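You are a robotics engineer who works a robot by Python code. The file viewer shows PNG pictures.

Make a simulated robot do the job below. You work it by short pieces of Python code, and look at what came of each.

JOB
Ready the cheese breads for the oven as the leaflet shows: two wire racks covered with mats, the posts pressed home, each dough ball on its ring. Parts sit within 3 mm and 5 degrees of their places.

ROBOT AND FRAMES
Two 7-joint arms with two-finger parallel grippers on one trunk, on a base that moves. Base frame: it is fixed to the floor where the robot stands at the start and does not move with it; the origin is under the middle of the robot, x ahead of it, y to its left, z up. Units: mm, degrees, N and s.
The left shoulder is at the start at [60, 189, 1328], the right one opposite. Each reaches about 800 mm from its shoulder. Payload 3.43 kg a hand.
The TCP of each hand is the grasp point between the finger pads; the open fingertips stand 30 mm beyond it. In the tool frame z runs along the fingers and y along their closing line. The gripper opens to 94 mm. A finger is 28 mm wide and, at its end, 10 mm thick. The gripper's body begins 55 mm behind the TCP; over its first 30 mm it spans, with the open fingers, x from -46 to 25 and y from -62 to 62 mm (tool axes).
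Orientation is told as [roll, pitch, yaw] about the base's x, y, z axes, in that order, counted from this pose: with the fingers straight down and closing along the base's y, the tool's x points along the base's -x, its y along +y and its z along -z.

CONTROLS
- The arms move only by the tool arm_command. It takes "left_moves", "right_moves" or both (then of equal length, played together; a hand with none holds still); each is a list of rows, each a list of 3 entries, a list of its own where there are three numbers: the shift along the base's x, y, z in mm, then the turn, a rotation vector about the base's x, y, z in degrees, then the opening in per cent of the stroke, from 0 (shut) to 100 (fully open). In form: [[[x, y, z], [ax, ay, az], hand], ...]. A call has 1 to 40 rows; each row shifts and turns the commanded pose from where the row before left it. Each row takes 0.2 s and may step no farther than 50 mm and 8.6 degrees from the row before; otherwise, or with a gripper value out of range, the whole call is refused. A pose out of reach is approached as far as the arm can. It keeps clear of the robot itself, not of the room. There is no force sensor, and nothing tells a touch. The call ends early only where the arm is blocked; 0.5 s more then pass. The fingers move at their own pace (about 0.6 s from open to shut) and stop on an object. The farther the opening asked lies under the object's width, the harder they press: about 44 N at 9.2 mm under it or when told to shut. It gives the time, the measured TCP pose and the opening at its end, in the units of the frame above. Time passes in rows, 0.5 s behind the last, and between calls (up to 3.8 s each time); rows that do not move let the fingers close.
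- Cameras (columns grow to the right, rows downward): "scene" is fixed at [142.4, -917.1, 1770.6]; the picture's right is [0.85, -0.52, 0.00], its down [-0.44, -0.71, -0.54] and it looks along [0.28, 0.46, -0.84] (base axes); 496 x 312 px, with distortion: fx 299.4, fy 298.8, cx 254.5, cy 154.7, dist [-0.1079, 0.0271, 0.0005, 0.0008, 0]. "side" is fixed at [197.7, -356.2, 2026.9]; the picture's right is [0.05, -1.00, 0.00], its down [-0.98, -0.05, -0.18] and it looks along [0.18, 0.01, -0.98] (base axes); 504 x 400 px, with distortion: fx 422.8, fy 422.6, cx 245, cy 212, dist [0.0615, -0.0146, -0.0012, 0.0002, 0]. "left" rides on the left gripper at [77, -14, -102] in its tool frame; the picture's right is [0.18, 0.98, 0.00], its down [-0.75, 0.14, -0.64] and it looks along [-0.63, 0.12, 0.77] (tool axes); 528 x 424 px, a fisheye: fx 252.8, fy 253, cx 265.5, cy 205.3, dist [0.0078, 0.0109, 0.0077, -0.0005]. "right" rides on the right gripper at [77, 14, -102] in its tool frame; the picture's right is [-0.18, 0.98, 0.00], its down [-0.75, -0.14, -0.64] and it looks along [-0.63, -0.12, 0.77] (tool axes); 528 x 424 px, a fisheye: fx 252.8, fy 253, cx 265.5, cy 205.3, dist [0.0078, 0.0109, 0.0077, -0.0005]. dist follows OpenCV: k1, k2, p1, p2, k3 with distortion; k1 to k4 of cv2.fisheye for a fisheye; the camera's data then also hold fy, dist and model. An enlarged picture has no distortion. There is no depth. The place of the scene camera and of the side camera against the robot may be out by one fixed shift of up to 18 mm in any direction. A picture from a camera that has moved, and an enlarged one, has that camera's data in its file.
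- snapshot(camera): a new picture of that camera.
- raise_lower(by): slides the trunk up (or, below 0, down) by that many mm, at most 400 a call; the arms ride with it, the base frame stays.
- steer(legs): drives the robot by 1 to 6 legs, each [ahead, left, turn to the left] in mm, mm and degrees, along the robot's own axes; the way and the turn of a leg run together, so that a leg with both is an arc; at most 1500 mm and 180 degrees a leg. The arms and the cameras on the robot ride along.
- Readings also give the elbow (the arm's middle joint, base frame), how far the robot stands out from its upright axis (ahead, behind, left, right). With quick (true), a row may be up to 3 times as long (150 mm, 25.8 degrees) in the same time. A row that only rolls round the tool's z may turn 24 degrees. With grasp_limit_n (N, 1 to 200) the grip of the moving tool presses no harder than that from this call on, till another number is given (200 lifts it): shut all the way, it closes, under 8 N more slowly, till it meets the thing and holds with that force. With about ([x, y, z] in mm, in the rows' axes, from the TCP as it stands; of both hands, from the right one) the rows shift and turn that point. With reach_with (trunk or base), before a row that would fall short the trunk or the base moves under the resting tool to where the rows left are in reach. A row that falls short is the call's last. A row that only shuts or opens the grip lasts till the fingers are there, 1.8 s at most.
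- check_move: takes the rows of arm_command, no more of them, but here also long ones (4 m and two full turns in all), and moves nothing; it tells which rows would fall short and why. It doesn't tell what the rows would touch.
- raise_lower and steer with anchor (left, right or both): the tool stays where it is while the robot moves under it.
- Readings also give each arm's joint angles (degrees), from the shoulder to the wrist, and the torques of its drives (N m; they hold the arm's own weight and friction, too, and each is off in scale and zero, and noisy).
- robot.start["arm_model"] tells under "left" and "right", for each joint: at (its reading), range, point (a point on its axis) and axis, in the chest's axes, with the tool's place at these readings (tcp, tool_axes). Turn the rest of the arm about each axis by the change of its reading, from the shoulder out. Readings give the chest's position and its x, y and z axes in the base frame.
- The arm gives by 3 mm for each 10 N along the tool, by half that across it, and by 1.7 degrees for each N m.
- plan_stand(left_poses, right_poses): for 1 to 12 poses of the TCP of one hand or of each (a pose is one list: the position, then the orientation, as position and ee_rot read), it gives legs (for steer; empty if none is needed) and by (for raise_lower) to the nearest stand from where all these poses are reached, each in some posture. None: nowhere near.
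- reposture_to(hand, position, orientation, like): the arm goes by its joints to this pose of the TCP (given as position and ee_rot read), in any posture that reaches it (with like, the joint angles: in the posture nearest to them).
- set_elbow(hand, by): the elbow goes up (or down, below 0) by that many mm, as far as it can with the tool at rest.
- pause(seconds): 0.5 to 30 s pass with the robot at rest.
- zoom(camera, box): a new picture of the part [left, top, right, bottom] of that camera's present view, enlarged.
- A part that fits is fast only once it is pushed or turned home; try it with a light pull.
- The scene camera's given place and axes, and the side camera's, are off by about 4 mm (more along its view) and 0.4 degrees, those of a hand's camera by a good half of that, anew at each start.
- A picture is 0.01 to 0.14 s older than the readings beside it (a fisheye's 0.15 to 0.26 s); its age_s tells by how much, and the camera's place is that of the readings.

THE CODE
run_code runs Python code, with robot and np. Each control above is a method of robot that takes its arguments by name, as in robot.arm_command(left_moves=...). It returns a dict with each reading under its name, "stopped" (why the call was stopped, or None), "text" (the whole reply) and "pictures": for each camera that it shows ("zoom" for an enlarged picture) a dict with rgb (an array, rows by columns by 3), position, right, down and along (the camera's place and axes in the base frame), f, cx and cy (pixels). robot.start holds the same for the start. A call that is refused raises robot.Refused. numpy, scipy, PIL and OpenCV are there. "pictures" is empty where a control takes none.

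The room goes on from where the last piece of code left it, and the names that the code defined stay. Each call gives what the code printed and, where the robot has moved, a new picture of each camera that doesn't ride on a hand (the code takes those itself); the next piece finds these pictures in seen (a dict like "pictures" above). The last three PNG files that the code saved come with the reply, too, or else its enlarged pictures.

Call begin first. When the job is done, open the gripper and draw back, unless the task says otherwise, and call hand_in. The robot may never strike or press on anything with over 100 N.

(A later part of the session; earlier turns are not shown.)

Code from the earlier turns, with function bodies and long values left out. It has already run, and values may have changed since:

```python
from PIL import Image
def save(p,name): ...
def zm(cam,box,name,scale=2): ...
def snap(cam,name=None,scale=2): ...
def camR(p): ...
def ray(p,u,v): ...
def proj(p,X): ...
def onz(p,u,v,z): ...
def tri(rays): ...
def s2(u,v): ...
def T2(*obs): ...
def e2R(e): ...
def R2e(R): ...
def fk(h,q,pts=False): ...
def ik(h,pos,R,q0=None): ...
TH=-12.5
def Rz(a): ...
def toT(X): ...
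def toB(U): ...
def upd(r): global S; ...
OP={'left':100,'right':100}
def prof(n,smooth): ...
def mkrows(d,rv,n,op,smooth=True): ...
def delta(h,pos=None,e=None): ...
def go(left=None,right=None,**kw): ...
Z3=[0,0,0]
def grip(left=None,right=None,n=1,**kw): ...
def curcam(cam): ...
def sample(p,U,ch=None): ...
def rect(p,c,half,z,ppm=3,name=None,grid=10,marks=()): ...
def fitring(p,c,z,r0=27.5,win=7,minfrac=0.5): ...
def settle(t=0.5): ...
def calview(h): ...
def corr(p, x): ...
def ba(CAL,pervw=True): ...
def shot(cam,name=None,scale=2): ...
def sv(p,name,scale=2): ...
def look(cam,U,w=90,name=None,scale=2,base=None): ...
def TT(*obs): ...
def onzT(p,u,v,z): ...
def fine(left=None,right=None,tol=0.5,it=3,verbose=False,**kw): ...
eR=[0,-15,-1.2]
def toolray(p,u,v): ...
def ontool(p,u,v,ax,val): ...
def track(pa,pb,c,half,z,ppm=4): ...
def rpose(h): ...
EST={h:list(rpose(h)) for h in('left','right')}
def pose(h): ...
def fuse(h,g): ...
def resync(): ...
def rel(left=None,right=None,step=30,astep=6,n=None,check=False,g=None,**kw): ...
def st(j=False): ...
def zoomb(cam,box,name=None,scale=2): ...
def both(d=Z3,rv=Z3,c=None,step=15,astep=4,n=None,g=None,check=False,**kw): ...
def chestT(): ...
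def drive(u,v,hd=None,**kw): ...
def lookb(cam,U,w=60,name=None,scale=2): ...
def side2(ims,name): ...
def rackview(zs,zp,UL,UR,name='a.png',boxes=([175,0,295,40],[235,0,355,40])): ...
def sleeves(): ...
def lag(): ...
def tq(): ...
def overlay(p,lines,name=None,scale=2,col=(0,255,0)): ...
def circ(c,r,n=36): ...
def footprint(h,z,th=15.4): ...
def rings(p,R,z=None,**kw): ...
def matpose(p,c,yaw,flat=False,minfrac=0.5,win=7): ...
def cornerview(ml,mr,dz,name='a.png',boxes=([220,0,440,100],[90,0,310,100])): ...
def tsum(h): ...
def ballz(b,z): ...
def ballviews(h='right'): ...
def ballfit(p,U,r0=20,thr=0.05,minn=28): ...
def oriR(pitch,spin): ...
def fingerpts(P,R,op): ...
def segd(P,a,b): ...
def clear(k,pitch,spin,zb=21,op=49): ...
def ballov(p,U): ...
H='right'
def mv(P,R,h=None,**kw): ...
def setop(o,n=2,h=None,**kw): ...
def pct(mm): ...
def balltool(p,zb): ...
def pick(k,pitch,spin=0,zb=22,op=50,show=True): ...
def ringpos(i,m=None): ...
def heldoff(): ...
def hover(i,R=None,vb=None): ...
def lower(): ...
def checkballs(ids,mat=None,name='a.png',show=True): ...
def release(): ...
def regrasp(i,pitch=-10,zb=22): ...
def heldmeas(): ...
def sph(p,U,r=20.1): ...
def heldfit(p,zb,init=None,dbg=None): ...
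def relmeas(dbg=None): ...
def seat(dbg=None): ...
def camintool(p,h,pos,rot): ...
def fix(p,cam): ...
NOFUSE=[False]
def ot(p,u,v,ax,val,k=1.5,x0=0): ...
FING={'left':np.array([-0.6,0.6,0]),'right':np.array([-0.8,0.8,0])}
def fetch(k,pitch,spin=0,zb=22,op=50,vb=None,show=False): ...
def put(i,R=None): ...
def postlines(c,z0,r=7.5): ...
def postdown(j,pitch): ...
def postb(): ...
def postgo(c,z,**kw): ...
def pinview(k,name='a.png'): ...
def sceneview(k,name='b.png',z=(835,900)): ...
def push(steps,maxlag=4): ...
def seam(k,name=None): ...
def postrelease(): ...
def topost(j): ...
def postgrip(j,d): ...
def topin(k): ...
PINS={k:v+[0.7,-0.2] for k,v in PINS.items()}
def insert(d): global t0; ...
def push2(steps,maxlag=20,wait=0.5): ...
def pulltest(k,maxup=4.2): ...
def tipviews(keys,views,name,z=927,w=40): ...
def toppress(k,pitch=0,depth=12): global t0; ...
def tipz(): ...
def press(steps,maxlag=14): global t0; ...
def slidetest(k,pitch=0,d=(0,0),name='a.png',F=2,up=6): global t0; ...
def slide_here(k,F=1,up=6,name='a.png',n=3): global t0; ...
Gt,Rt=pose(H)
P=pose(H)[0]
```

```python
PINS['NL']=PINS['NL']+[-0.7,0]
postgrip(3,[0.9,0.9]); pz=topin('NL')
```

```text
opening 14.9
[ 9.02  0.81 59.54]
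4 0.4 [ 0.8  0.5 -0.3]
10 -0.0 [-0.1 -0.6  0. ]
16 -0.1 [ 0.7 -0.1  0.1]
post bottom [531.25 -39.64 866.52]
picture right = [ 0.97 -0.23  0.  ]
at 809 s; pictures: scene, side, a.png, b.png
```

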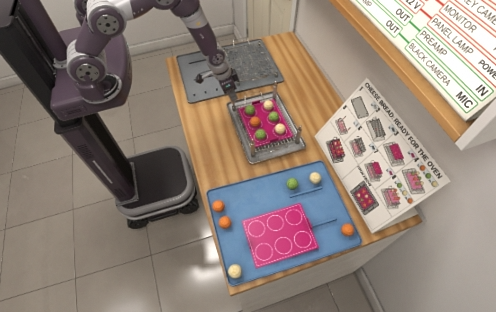

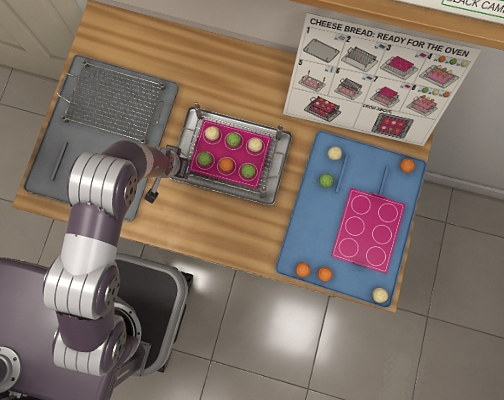

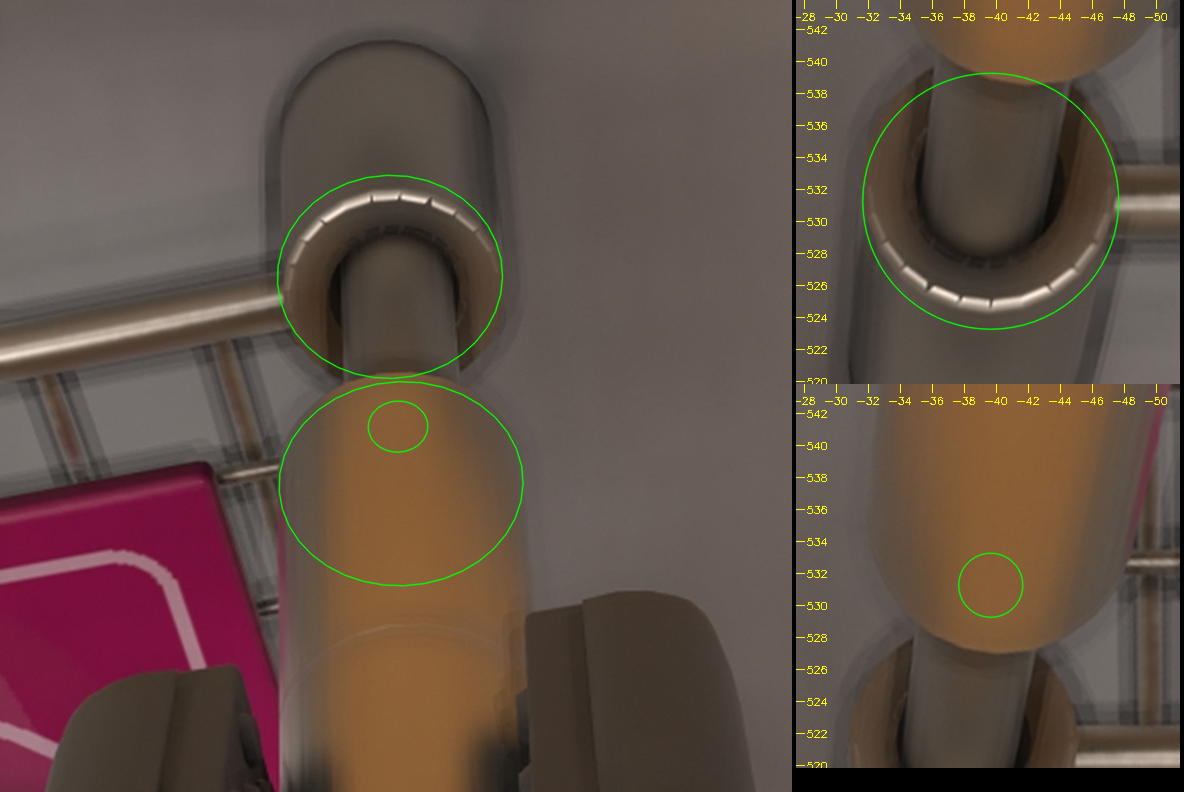

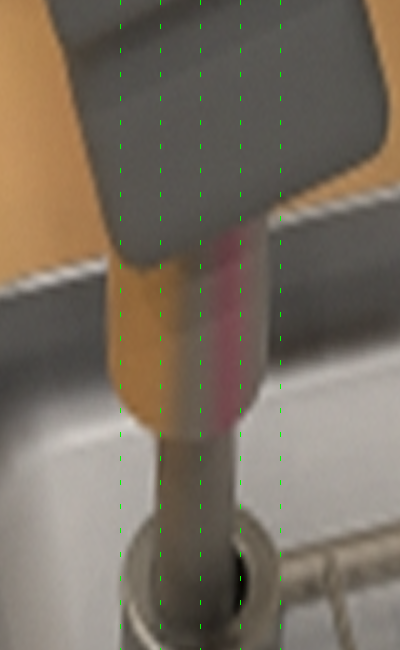

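```python
NOFUSE[0]=True
rel(right=([1.0,0.1,0],Z3),g=0); t0=tsum(H)
if push([postb()[2]-861,3,3,4,3,2],3.5):
    setop(pct(28),n=3); settle(); NOFUSE[0]=False
    P=pose(H)[0]; mv(P+[0,0,65],None,step=8)
    c=PINS['NL']+[0,0]; R=oriR(0,0); G=np.r_[c,888]-R@(FING[H]+[0,0,15])
    mv(G+[0,0,65],R); mv(G,R,step=8); settle(); shot(H); mv(G,R); Gt,Rt=pose(H)
    slide_here('NL',F=3,up=6,n=6)
```

```text
cmd bottom 861.0 actual 859.7 lag [ 1.2  0.5 -1.3] dT -0.2
cmd bottom 858.0 actual 857.7 lag [ 0.2 -0.5 -0.3] dT -0.4
cmd bottom 855.0 actual 854.2 lag [ 0.3  0.7 -0.8] dT -1.1
cmd bottom 851.0 actual 850.7 lag [ 0.4 -0.  -0.3] dT -2.2
cmd bottom 848.0 actual 847.7 lag [ 1.  -0.1 -0.3] dT -2.7
cmd bottom 846.0 actual 845.1 lag [-0.2 -0.1 -0.9] dT -2.0
opening 15.8
[0.4 1.  0.2] -2.5
[-0.6  0.5 -1.2] -2.0
[-1.   1.5  0.1] -2.8
[-1.   1.6 -0.9] -2.7
[-0.4  0.8 -0.7] -2.9
[ 0.4  1.3 -1.5] -4.6
at 834 s; pictures: scene, side, a.png
```

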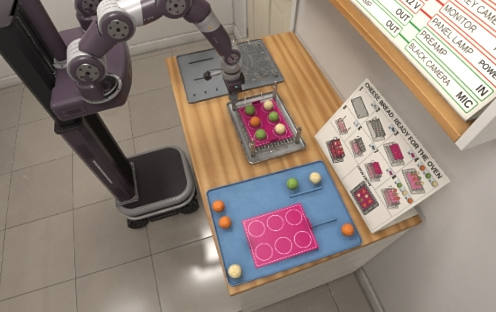

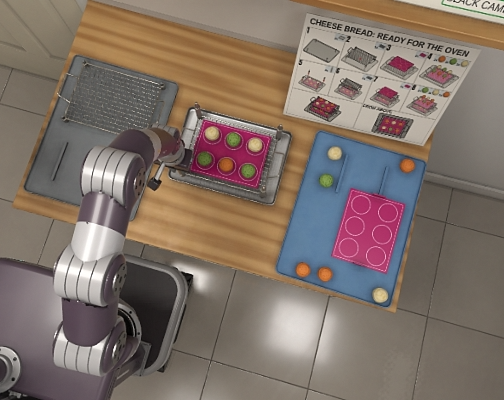

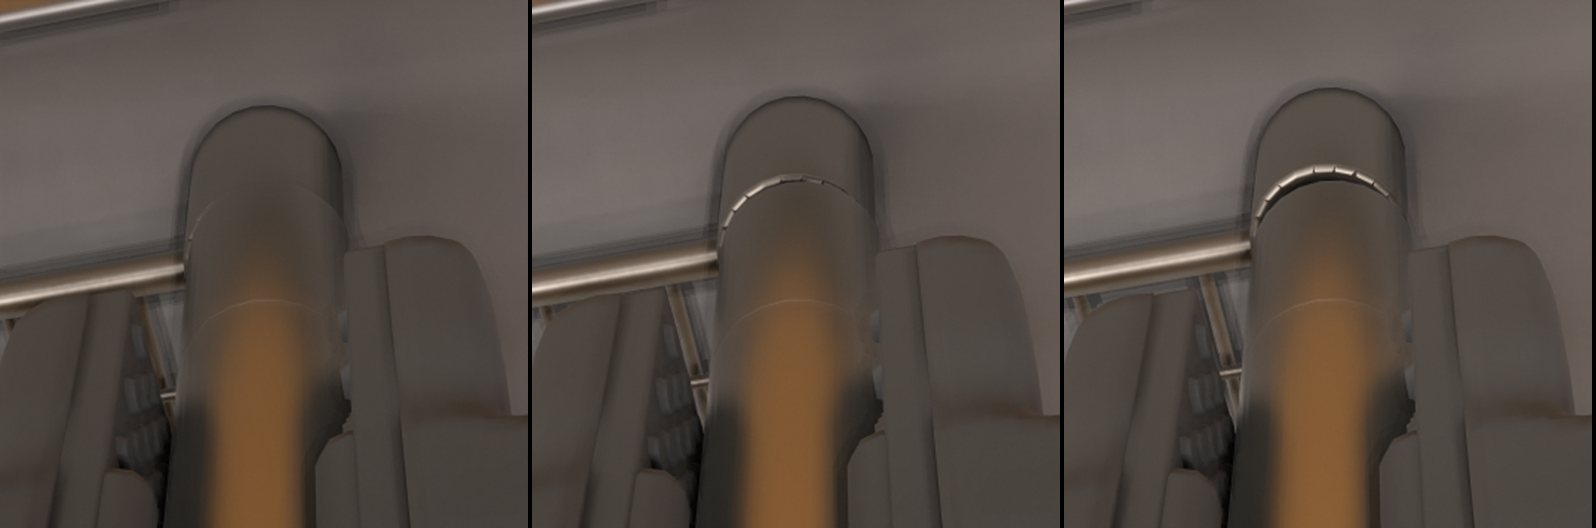

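```python
rel(right=([0,0,-4],Z3),g=0); setop(pct(24),n=3); rel(right=([0,0,-2],Z3),g=0); NOFUSE[0]=False
mv(Gt+[0,0,62],None,step=8); setop(0,n=3,grasp_limit_n=200); settle(); print(tipz())
mv([Gt[0],Gt[1],932+30],None); press([4,2,3,3,3,2],12.5)
setop(pct(24),n=3); mv(Gt,Rt,step=8); settle(); slide_here('NL',F=3,up=6,n=6)
```

```text
934.875
cmd 928.1 actual 928.2 lag [0.4 1.4 0.1] dT 3.2 0.0
cmd 926.1 actual 928.2 lag [0.3 1.4 2.1] dT 6.4 0.0
cmd 923.1 actual 928.2 lag [0.4 1.5 5.1] dT 9.9 0.0
cmd 920.1 actual 928.2 lag [0.4 1.6 8.1] dT 14.2 0.0
cmd 917.1 actual 928.1 lag [ 0.2  1.7 11. ] dT 21.5 0.0
cmd 915.1 actual 928.1 lag [ 0.2  1.8 13. ] dT 24.8 0.0
opening 15.7
[-1.6  0.2 -1.3] -4.3
[-2.3  0.4 -1.3] -4.4
[-1.4  0.7 -1.5] -4.6
[-1.5  0.8 -2.4] -3.2
[-1.3  0.7 -1.9] -4.4
[-1.8  0.8 -2. ] -4.2
at 865 s; pictures: scene, side, a.png
```

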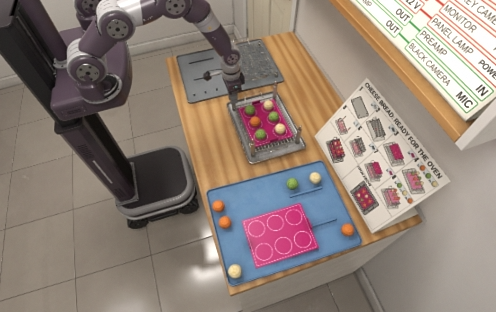

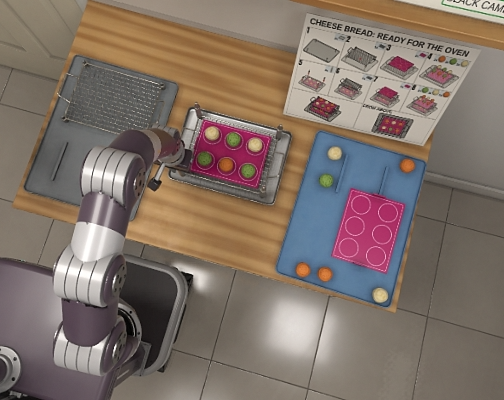

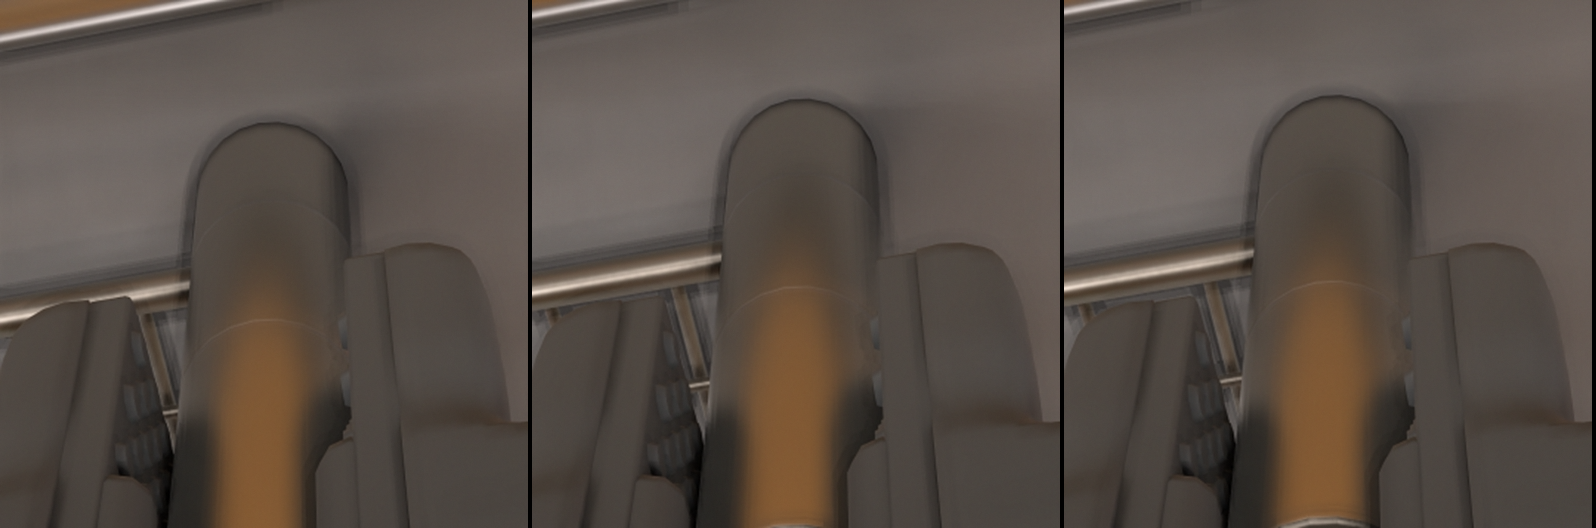

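```python
rel(right=([0,0,-2],Z3),g=0); setop(pct(26),n=3,grasp_limit_n=200); settle(); NOFUSE[0]=False
P=pose(H)[0]; mv([P[0],P[1],970],None,step=8)
TIP={'NL':np.array([531.6,-39.4]),'NR':np.array([531.2,-279.7]),'FL':np.array([711.8,-39.2]),'FR':np.array([711.6,-279.3])}
def lastpress(k,pitch,ztop=927.5,maxlag=12,xo=0,zc=985,name=None):
    global t0
    c=TIP[k]; R=oriR(pitch,0); off=R@(FING[H]+[xo,0,30]); th=np.radians(-pitch)
    P=pose(H)[0]; zt=zc-off[2]
    if P[2]<zt-3: mv([P[0],P[1],zt],None,step=12)
    OP[H]=0; mv(np.r_[c,zc]-off,R); setop(0,n=2,grasp_limit_n=200); mv(np.r_[c,ztop+20]-off,R,step=10); settle(); shot(H); mv(np.r_[c,ztop+4]-off,R,step=5); settle()
    if name:
        pz=look(H,np.r_[c,ztop-5],70); tip=pose(H)[0]+pose(H)[1]@(FING[H]+[xo,0,30]); overlay(pz,[circ([tip[0],tip[1],ztop-24],8),circ([tip[0],tip[1],ztop-4],8)],name,scale=1)
    al,ac=np.cos(th)/3.33,np.sin(th)/6.67; ku=(al*np.sin(th)-ac*np.cos(th))/(al*np.cos(th)+ac*np.sin(th))
    NOFUSE[0]=True; t0=tsum(H); tot=np.zeros(3); out=[]
    for j,dz in enumerate([4,2,3,3,3,2,2]):
        d=np.array([ku*dz if j else 0,0,-dz]); rel(**{H:(d,Z3)},step=2,g=0); tot+=d; l=lag()[H]; zz=(pose(H)[0]+off)[2]
        out.append('%.1f/%.1f/%.0f'%(zz+l[2],l[2],tsum(H)-t0))
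        if l[2]>maxlag-1: break
    print(k,'actual/lag/dT',out,'lag',l); settle(1.0)
    rel(**{H:(-tot,Z3)},step=2.5,g=0); NOFUSE[0]=False; mv(np.r_[c,zc]-off,R,step=12)
lastpress('NL',0,name='a.png'); lastpress('FL',-12,name='b.png')
```

```text
NL actual/lag/dT ['928.1/1.0/2', '928.0/2.9/7', '928.0/5.9/12', '927.9/8.8/17', '927.8/11.7/23'] lag [ 0.3 -0.4 11.7]
FL actual/lag/dT ['928.3/0.4/3', '928.2/2.3/5', '928.1/5.2/11', '928.0/8.1/17', '927.9/11.0/22', '927.9/13.0/25'] lag [-0.4  0.  13. ]
at 897 s; pictures: scene, side, a.png, b.png
```

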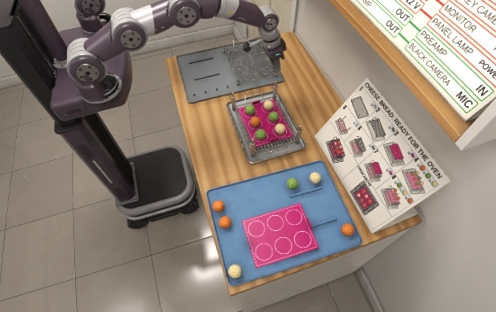

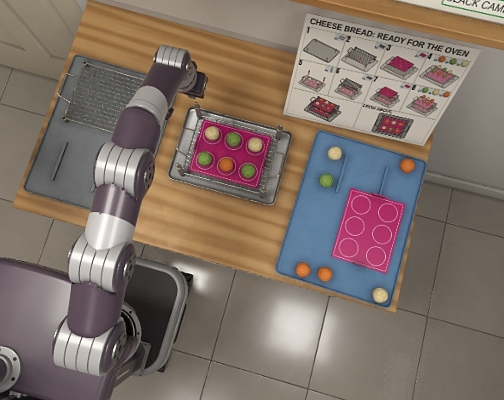

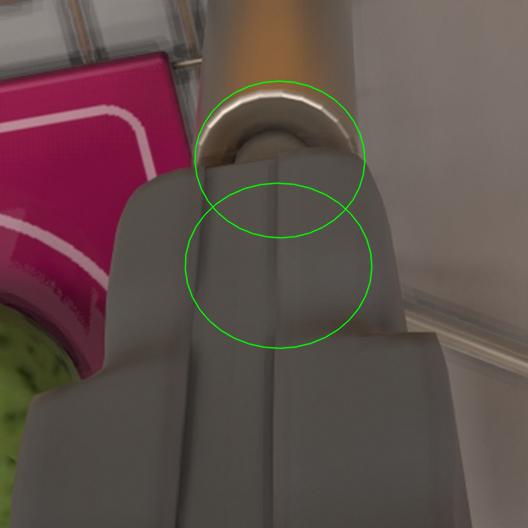

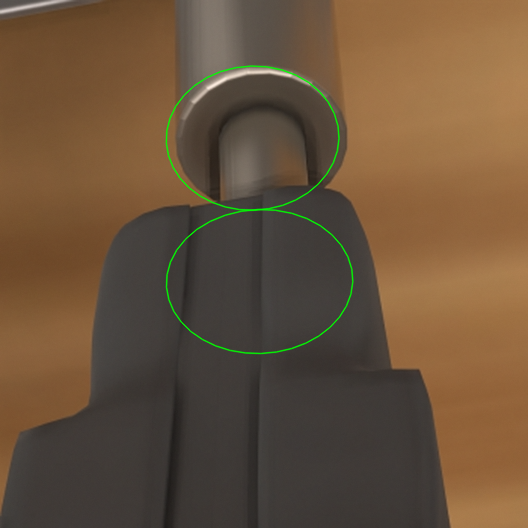

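```python
drive(43,-104,hd=TH)
lastpress('FR',-12); lastpress('NR',0)
OP[H]=100; mv([620,-200,1050],oriR(-5,0)); checkballs(range(6),name='b.png')
tipviews(['FL','FR','NR','NL'],[([590,-175,1060],-8)],'a.png')
```

```text
FR actual/lag/dT ['930.0/2.9/4', '929.9/4.8/8', '929.8/7.7/11', '929.7/10.6/17', '929.6/13.5/21'] lag [-0.9  0.8 13.5]
NR actual/lag/dT ['928.4/0.8/4', '928.4/2.8/6', '928.2/5.6/11', '928.2/8.6/19', '928.2/11.6/22'] lag [ 0.3  2.1 11.6]
mat [ 622.36 -158.93  846.02   -0.13   -0.11   -0.06] [0, 1, 2, 3, 4, 5]
ring 0 ball offset [ 0.26 -0.19] 72 0.45 20.4
ring 1 ball offset [-1.    0.18] 72 0.38 20.5
ring 2 ball offset [-0.43 -0.32] 72 0.31 20.4
ring 3 ball offset [0.41 0.1 ] 72 0.43 20.4
ring 4 ball offset [-0.37  0.15] 72 0.38 20.1
ring 5 ball offset [-1.12 -0.56] 72 0.53 20.4
cam [ 501.04 -158.64 1148.75] mat [ 623.33 -159.28  845.66   -0.16    0.02   -0.02] [0, 1, 2, 3, 4, 5]
at 929 s; pictures: scene, side, b.png, a.png
```

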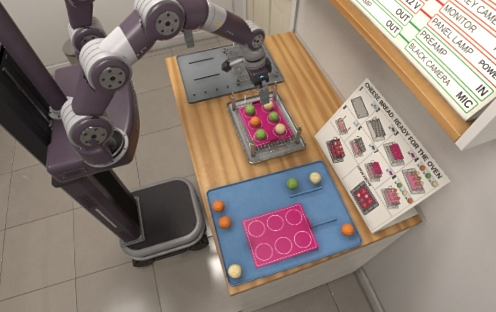

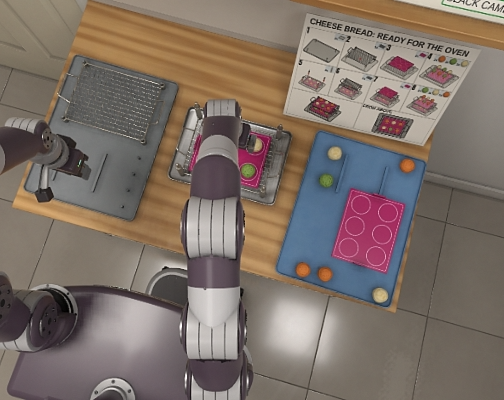

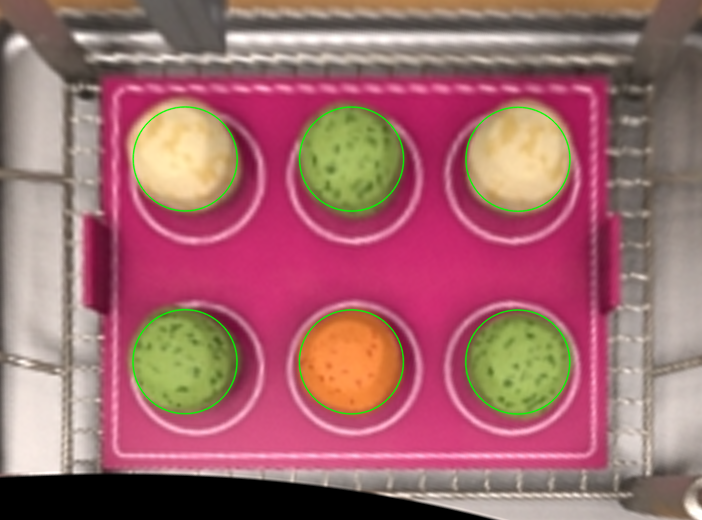

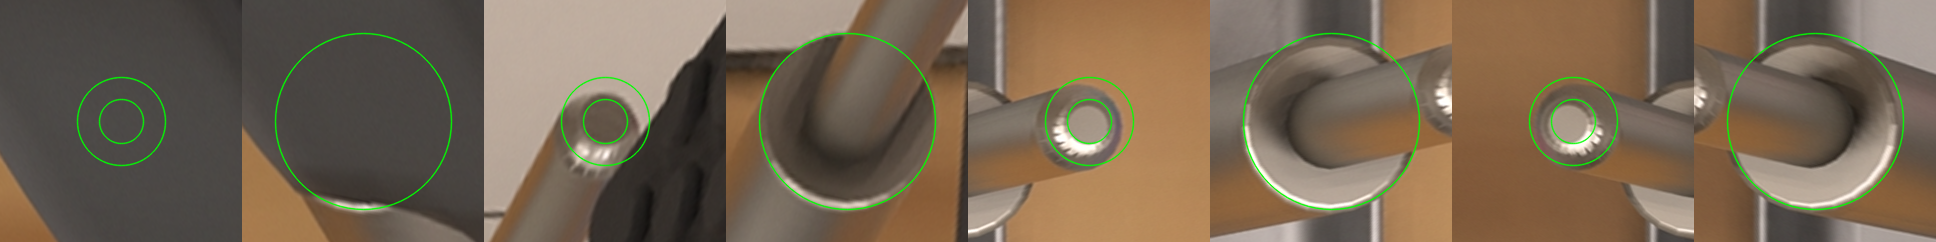

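```python
mv([560,-200,1060],oriR(-15,0))
drive(43,208,hd=TH); OP['left']=OP['right']=32
hL=np.array([687.8,364.0,862.0]); hR=np.array([682.9,65.6,861.7]); Rk=e2R(eR)
gL=hL-Rk@(FING['left']+[0,0,18.5]); gR=hR-Rk@(FING['right']+[0,0,18.5])
go(left=(gL+[0,0,110],eR),right=(gR+[0,0,110],eR))
go(left=(gL+[0,0,25],eR),right=(gR+[0,0,25],eR),step=15); settle(); st(True)
pl=look('left',hL,130); pr=look('right',hR,130)
def barl(c): return [[c+Rz(-1.2)@np.array([s*33,0,0]) for s in(-1,1)]]
side2([overlay(pl,barl(hL),scale=1.4),overlay(pr,barl(hR),scale=1.4)],'a.png')
```

```text
left est [682.8  363.6  905.11] [  0.2  -15.1   -1.15] read [683.18 363.69 905.4 ] [  0.4 -15.2  -1.1] open 30.2 ('q', [-2.9, 69.3, 7.5, 58.6, -1.6, 29.4, 3.2])
right est [677.85  65.04 904.33] [  0.1 -15.   -1.3] read [678.57  65.22 904.4 ] [  0.2 -15.1  -1.4] open 30.0 ('q', [-5.8, 66.5, 13.3, 55.5, -3.4, 29.6, 9.9])
t 938.9 chest [  45.45  202.03 1213.1 ]
at 939 s; pictures: scene, side, a.png
```

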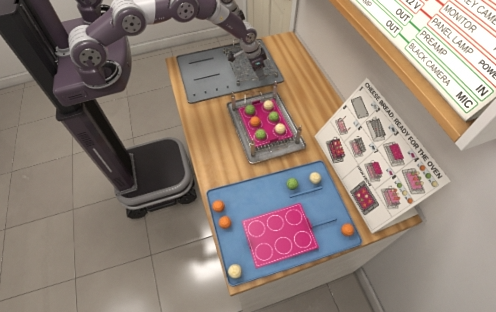

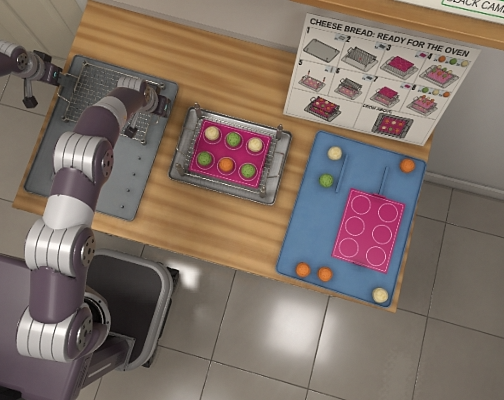

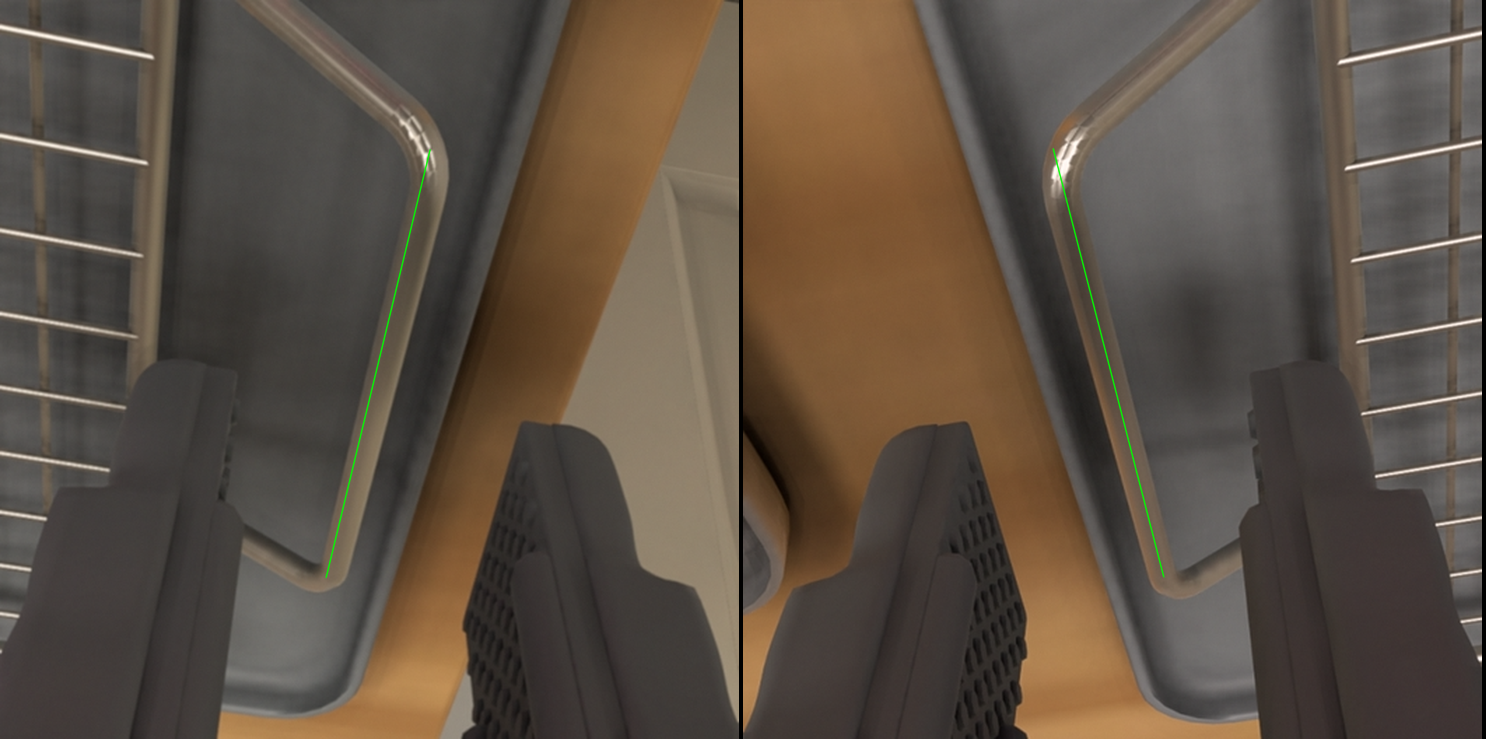

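```python
gL=gL+[0,0.7,0]; gR=gR+[0.7,0.4,0]
go(left=(gL,eR),right=(gR,eR),step=6); settle(); shot('left'); shot('right'); go(left=(gL,eR),right=(gR,eR)); st()
grip(left=12,right=12,n=2,grasp_limit_n=200); grip(left=0,right=0,n=4); st(); ZG={h:pose(h)[0][2] for h in EST}
t0={h:tsum(h) for h in EST}
for dz in(4,8,14,14):
    both([0,0,dz],step=3,g=0); print(dz,lag(),{h:round(tsum(h)-t0[h],1) for h in EST})
settle(); pq=look('scene',[684,180,870],80,'c.png')
```

```text
left est [682.5  364.24 879.69] [  0.02 -15.1   -1.3 ] read [682.73 364.31 879.6 ] [  0.1 -15.4  -1.6] open 30.2 
right est [677.86  65.25 879.75] [  0.05 -15.    -1.13] read [677.38  65.05 880.9 ] [  0.2 -15.   -0.9] open 30.0 
t 941.4 chest [  45.35  202.   1213.1 ]
left est [682.5  364.24 879.69] [  0.02 -15.1   -1.3 ] read [682.51 363.95 878.6 ] [  0.  -15.2  -1.3] open 2.7 
right est [677.86  65.25 879.75] [  0.05 -15.    -1.13] read [677.37  65.56 880.8 ] [  0.2 -14.9  -1.1] open 3.0 
t 943.4 chest [  45.23  202.08 1213.1 ]
4 {'left': array([ 0.5, -0.4, -1.4]), 'right': array([-0.6,  0.1, -0.7])} {'left': -1.1, 'right': -1.3}
8 {'left': array([-0. , -1.1,  0.1]), 'right': array([0.1, 0.8, 0.9])} {'left': -1.3, 'right': -0.5}
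14 {'left': array([ 0.1, -1. ,  0.3]), 'right': array([ 1. ,  2. , -0.5])} {'left': -0.7, 'right': -2.5}
14 {'left': array([-0.4, -0.7, -1. ]), 'right': array([0.3, 1.3, 0.3])} {'left': -0.7, 'right': -1.8}
at 948 s; pictures: scene, side, c.png
```

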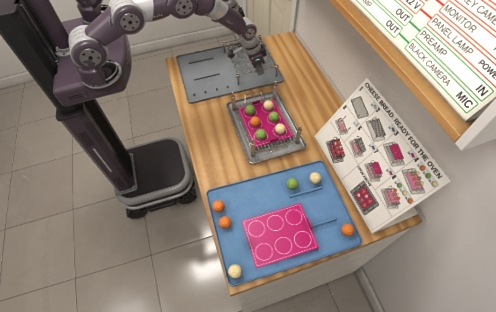

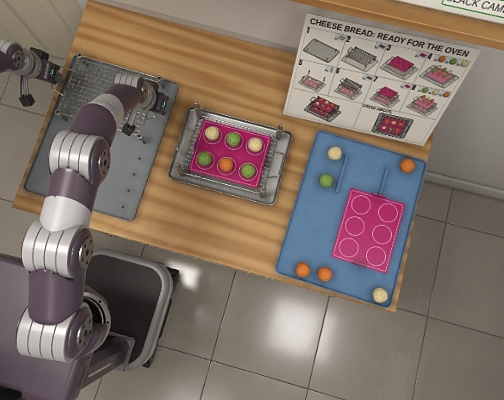

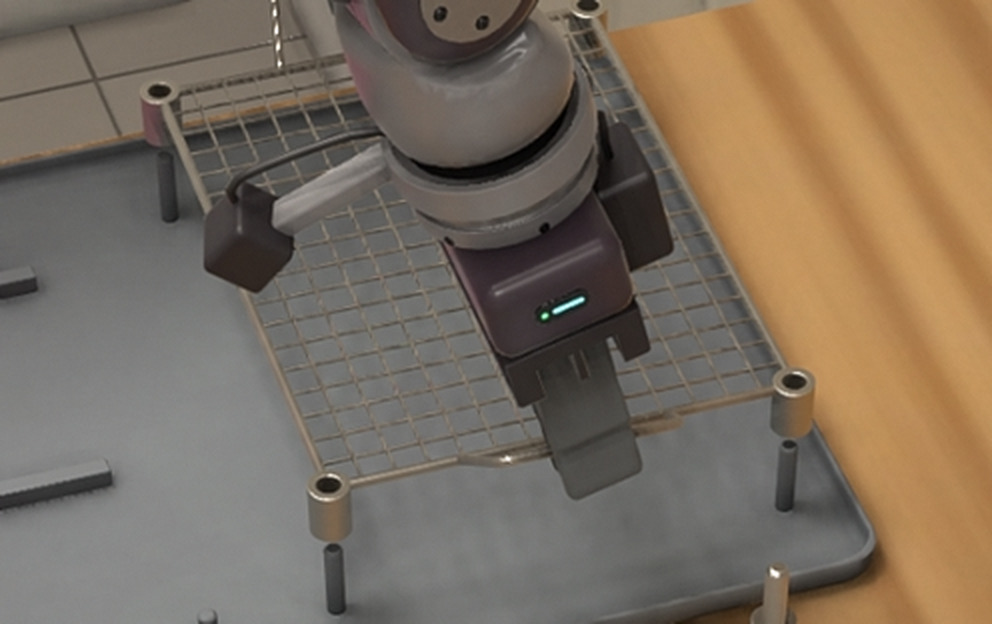

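```python
rel(left=([0,-0.7,0],Z3),right=([0,1.0,0],Z3),g=0)
DZ={h:ZG[h]-843.5 for h in EST}
both([0,0,97]); both([-60,0,0],[0,0,1.2]); st()
drive(43,-165); 
cm=(pose('left')[0]+pose('right')[0])/2+[0,0.7,0]; dv=pose('left')[0]-pose('right')[0]; yw=np.degrees(np.arctan2(-dv[0],dv[1])); print(cm,yw)
both([617-cm[0],-159.4-cm[1],-15],[0,0,-yw],step=6); settle(); st()
pl=zoomb('left',[150,0,400,120],'a.png',1.5); pr=zoomb('right',[130,0,380,120],'b.png',1.5)
```

```text
left est [ 620.5   363.2  1015.62] [  0.08 -15.22   0.  ] read [ 621.32  363.19 1015.1 ] [  0.1 -15.2   0.1] open 2.7 
right est [ 620.86   66.57 1016.86] [ -0.06 -14.92   0.07] read [ 620.92   66.06 1017.1 ] [ -0.1 -14.8   0.1] open 3.0 
t 952.4 chest [  46.16  203.   1213.3 ]
[ 614.94 -162.83 1016.9 ] -0.3245029501469544
left est [ 616.85  -10.82 1000.36] [  0.05 -15.21  -0.08] read [616.8  -10.55 999.5 ] [  0.1 -15.3  -0.1] open 2.7 
right est [ 617.51 -308.79 1001.94] [ -0.04 -14.96   0.01] read [ 618.11 -308.43 1001.3 ] [ -0.1 -15.    0.1] open 3.0 
t 957.1 chest [  40.32 -172.15 1213.9 ]
at 957 s; pictures: scene, side, a.png, b.png
```

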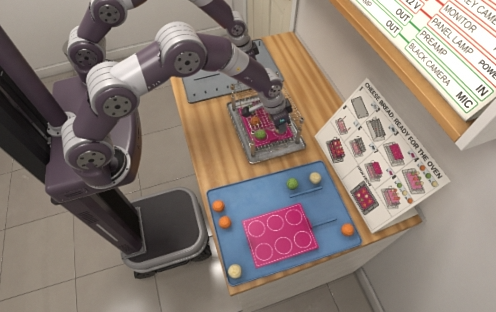

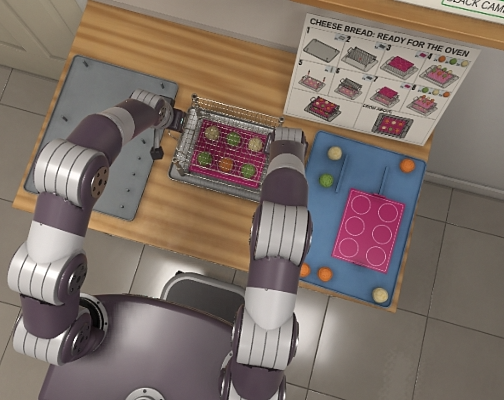

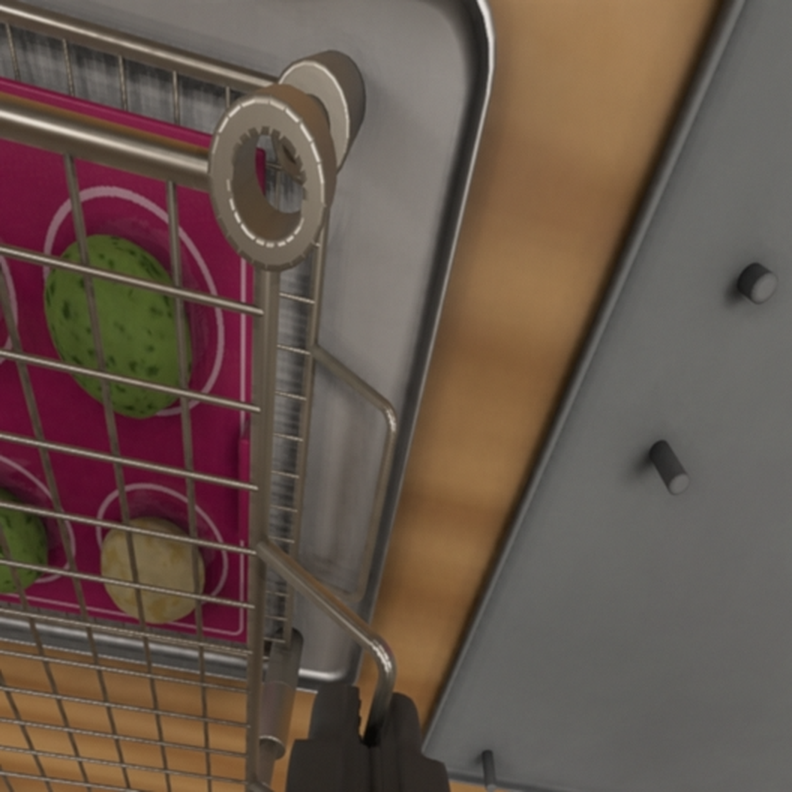

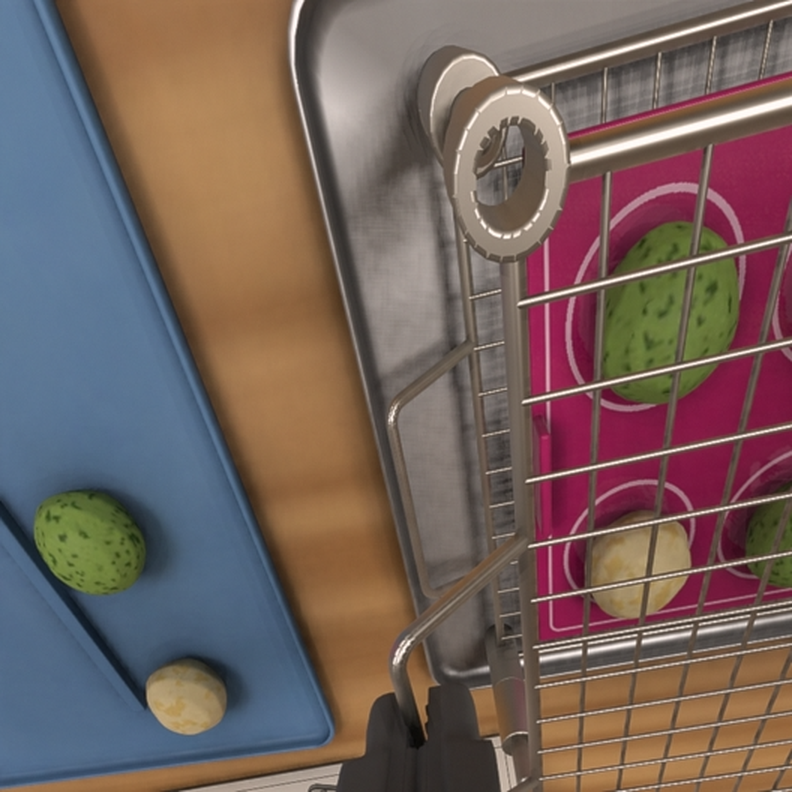

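```python
def ztop(h): return pose(h)[0][2]-DZ[h]
print(ztop('left'),ztop('right'))
rel(left=([0,0,951.5-ztop('left')],Z3),right=([0,0,951.5-ztop('right')],Z3),step=4); settle()
def rackview2(name='a.png'):
    out=[]
    for h,uv,b in(('left',(270,176),[150,0,400,120]),('right',(511,170),[130,0,380,120])):
        p=zoomb(h,b); U=toT(onz(p,(uv[0]+.5)/1.5-.5,(uv[1]+.5)/1.5-.5,ztop(h))); print(h,U)
        out.append([rect(p,U,11,ztop(h),ppm=20,grid=2,marks=[(U[0],U[1],8),(U[0],U[1],4.8)]),rect(p,U,11,927.5,ppm=20,grid=2,marks=[(U[0],U[1],4),(U[0],U[1],0)])])
    Image.fromarray(np.vstack([np.hstack([o[0] for o in out]),np.hstack([o[1] for o in out])])).save(name)
rackview2(); pq=look('scene',[620,-280,925],60,'c.png',1.6); st()
```

```text
963.9361602173199 965.6070298054515
left [532.48 -38.56 951.38]
right [ 531.89 -278.54  951.58]
left est [617.83 -10.58 987.56] [  0.08 -15.23  -0.21] read [617.6   -9.96 988.3 ] [ -0.  -15.3  -0.3] open 2.7 
right est [ 617.58 -308.25  987.83] [ -0.04 -15.04  -0.03] read [ 618.38 -308.27  988.7 ] [ -0.  -15.1  -0.1] open 3.0 
t 958.7 chest [  40.32 -172.15 1213.9 ]
at 959 s; pictures: scene, side, a.png, c.png
```

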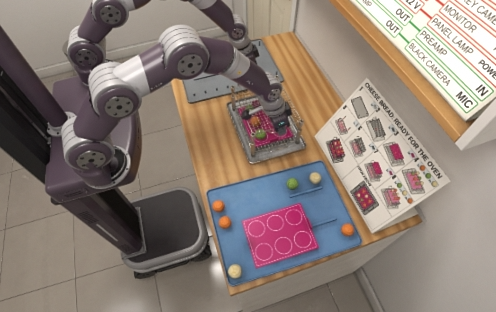

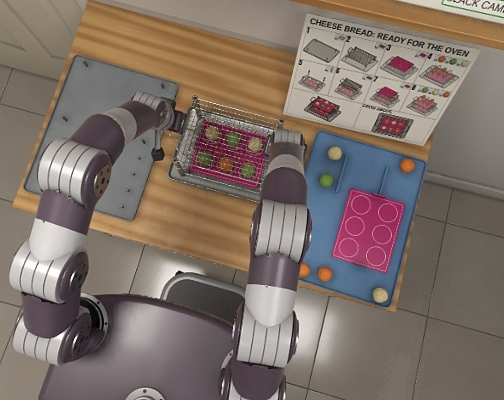

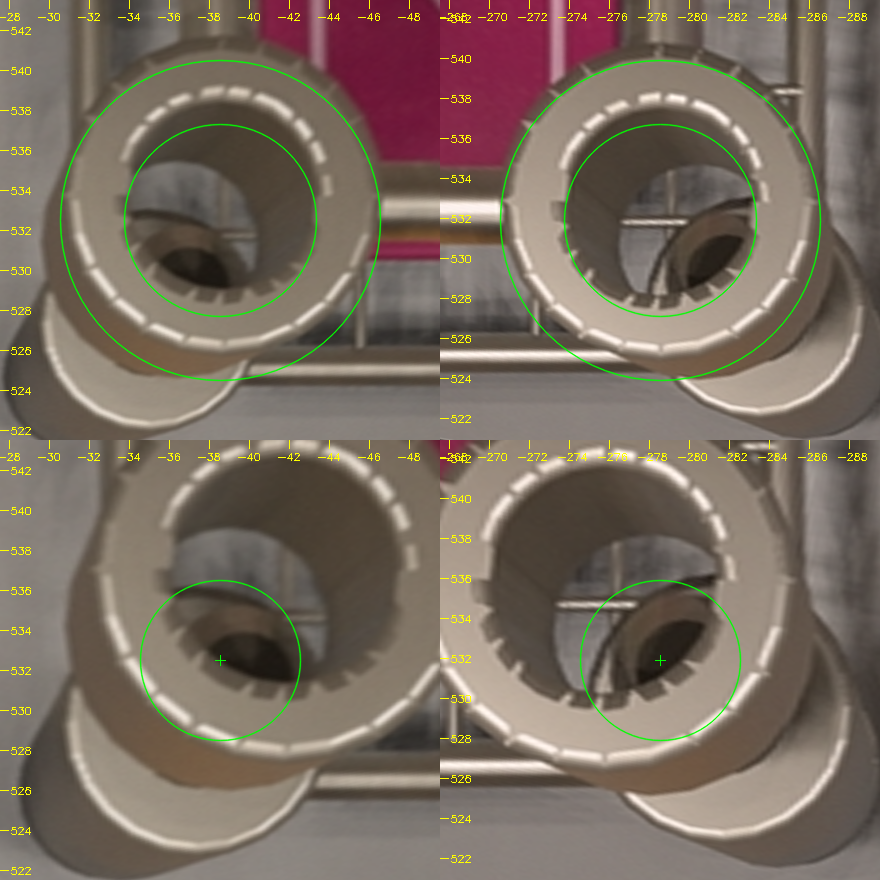

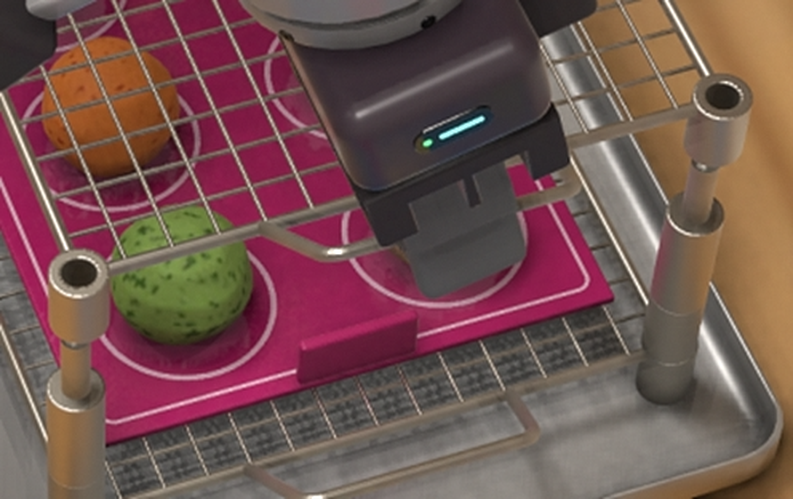

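```python
def rackview2(name='a.png'):
    out=[]
    for h,b in(('left',[150,0,400,120]),('right',[130,0,380,120])):
        p=zoomb(h,b); U=sleeves()[h]; print(h,U)
        out.append([rect(p,U,11,U[2],ppm=20,grid=2,marks=[(U[0],U[1],8),(U[0],U[1],4.8)]),rect(p,U,11,927.5,ppm=20,grid=2,marks=[(U[0],U[1],4),(U[0],U[1],0)])])
    Image.fromarray(np.vstack([np.hstack([o[0] for o in out]),np.hstack([o[1] for o in out])])).save(name)
SL={'left':np.array([533.8,-38.6,951.4]),'right':np.array([532.8,-278.7,951.6])}
SLT={h:pose(h)[1].T@(SL[h]-pose(h)[0]) for h in SL}
both([-1.6,-0.9,-2.5],[0,0,0.24],c=(SL['left']+SL['right'])/2,n=3,g=0.15); settle(); rackview2()
```

```text
left [531.76 -39.4  949.29]
right [ 531.71 -279.38  949.32]
at 960 s; pictures: scene, side, a.png
```

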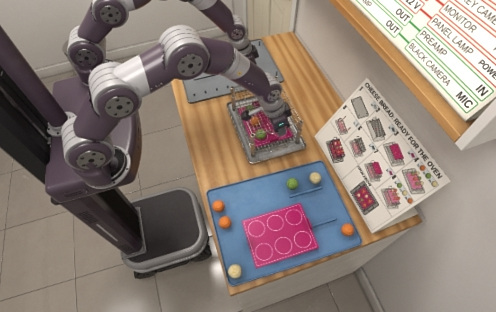

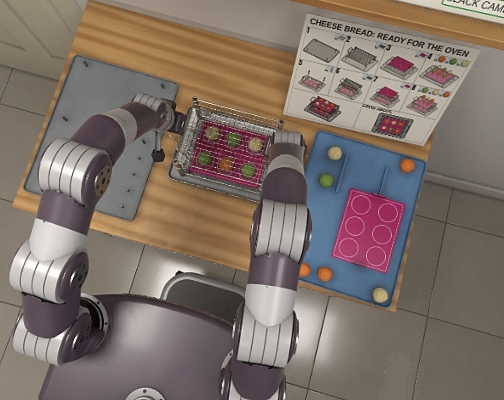

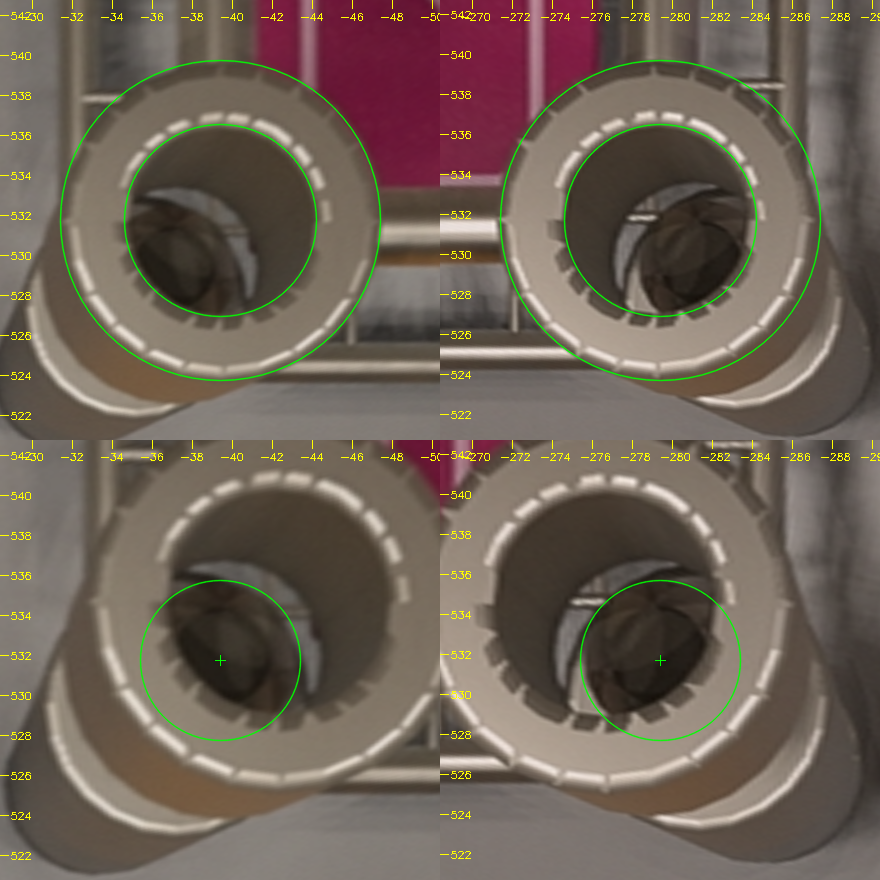

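```python
NOFUSE[0]=True; t0={h:tsum(h) for h in EST}
for dz in [3,3,4,5,5,3,1.5,1.5,1.5,1.5]:
    both([0,0,-dz],step=2,g=0); l=lag(); dt={h:round(tsum(h)-t0[h],1) for h in EST}; print({h:round(sleeves()[h][2],1) for h in EST},l,dt)
    if min(dt.values())>3.0 or max(l['left'][2],l['right'][2])>3: break
settle()
pl=zoomb('left',[150,0,400,120]); pr=zoomb('right',[130,0,380,120]); side2([pl['rgb'],pr['rgb']],'a.png')
pq=look('scene',[620,-200,905],90,'c.png')
```

```text
{'left': np.float64(946.3), 'right': np.float64(946.3)} {'left': array([-0. , -0.1,  1.5]), 'right': array([-1.6, -0.6,  0.5])} {'left': -0.3, 'right': 0.4}
{'left': np.float64(943.3), 'right': np.float64(943.3)} {'left': array([ 0.2, -0.3,  0.9]), 'right': array([-0.8,  0.3,  2.8])} {'left': 1.6, 'right': -0.2}
{'left': np.float64(939.3), 'right': np.float64(939.3)} {'left': array([ 0.3, -0.8,  0.5]), 'right': array([-0. , -2. ,  0.2])} {'left': -0.0, 'right': 0.6}
{'left': np.float64(934.3), 'right': np.float64(934.3)} {'left': array([0.9, 0.2, 0.7]), 'right': array([-0.2, -0. ,  1.4])} {'left': 1.5, 'right': 0.1}
{'left': np.float64(929.3), 'right': np.float64(929.3)} {'left': array([-0.1,  0.4, -1. ]), 'right': array([-0.7, -1. ,  0.5])} {'left': 3.9, 'right': -0.2}
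{'left': np.float64(926.3), 'right': np.float64(926.3)} {'left': array([-2.2,  1. ,  0.4]), 'right': array([-0.1, -0.4,  0.7])} {'left': 4.6, 'right': 0.6}
{'left': np.float64(924.8), 'right': np.float64(924.8)} {'left': array([ 0.4,  0.4, -0.2]), 'right': array([ 0.5, -0.5,  0.1])} {'left': 2.5, 'right': -0.7}
{'left': np.float64(923.3), 'right': np.float64(923.3)} {'left': array([-0.1, -1.2,  0.2]), 'right': array([-0.3, -1.4, -0.2])} {'left': 2.9, 'right': 1.4}
{'left': np.float64(921.8), 'right': np.float64(921.8)} {'left': array([-0.3, -0.7,  1.7]), 'right': array([-0.2, -1. ,  1.2])} {'left': 6.2, 'right': 5.7}
at 968 s; pictures: scene, side, a.png, c.png
```

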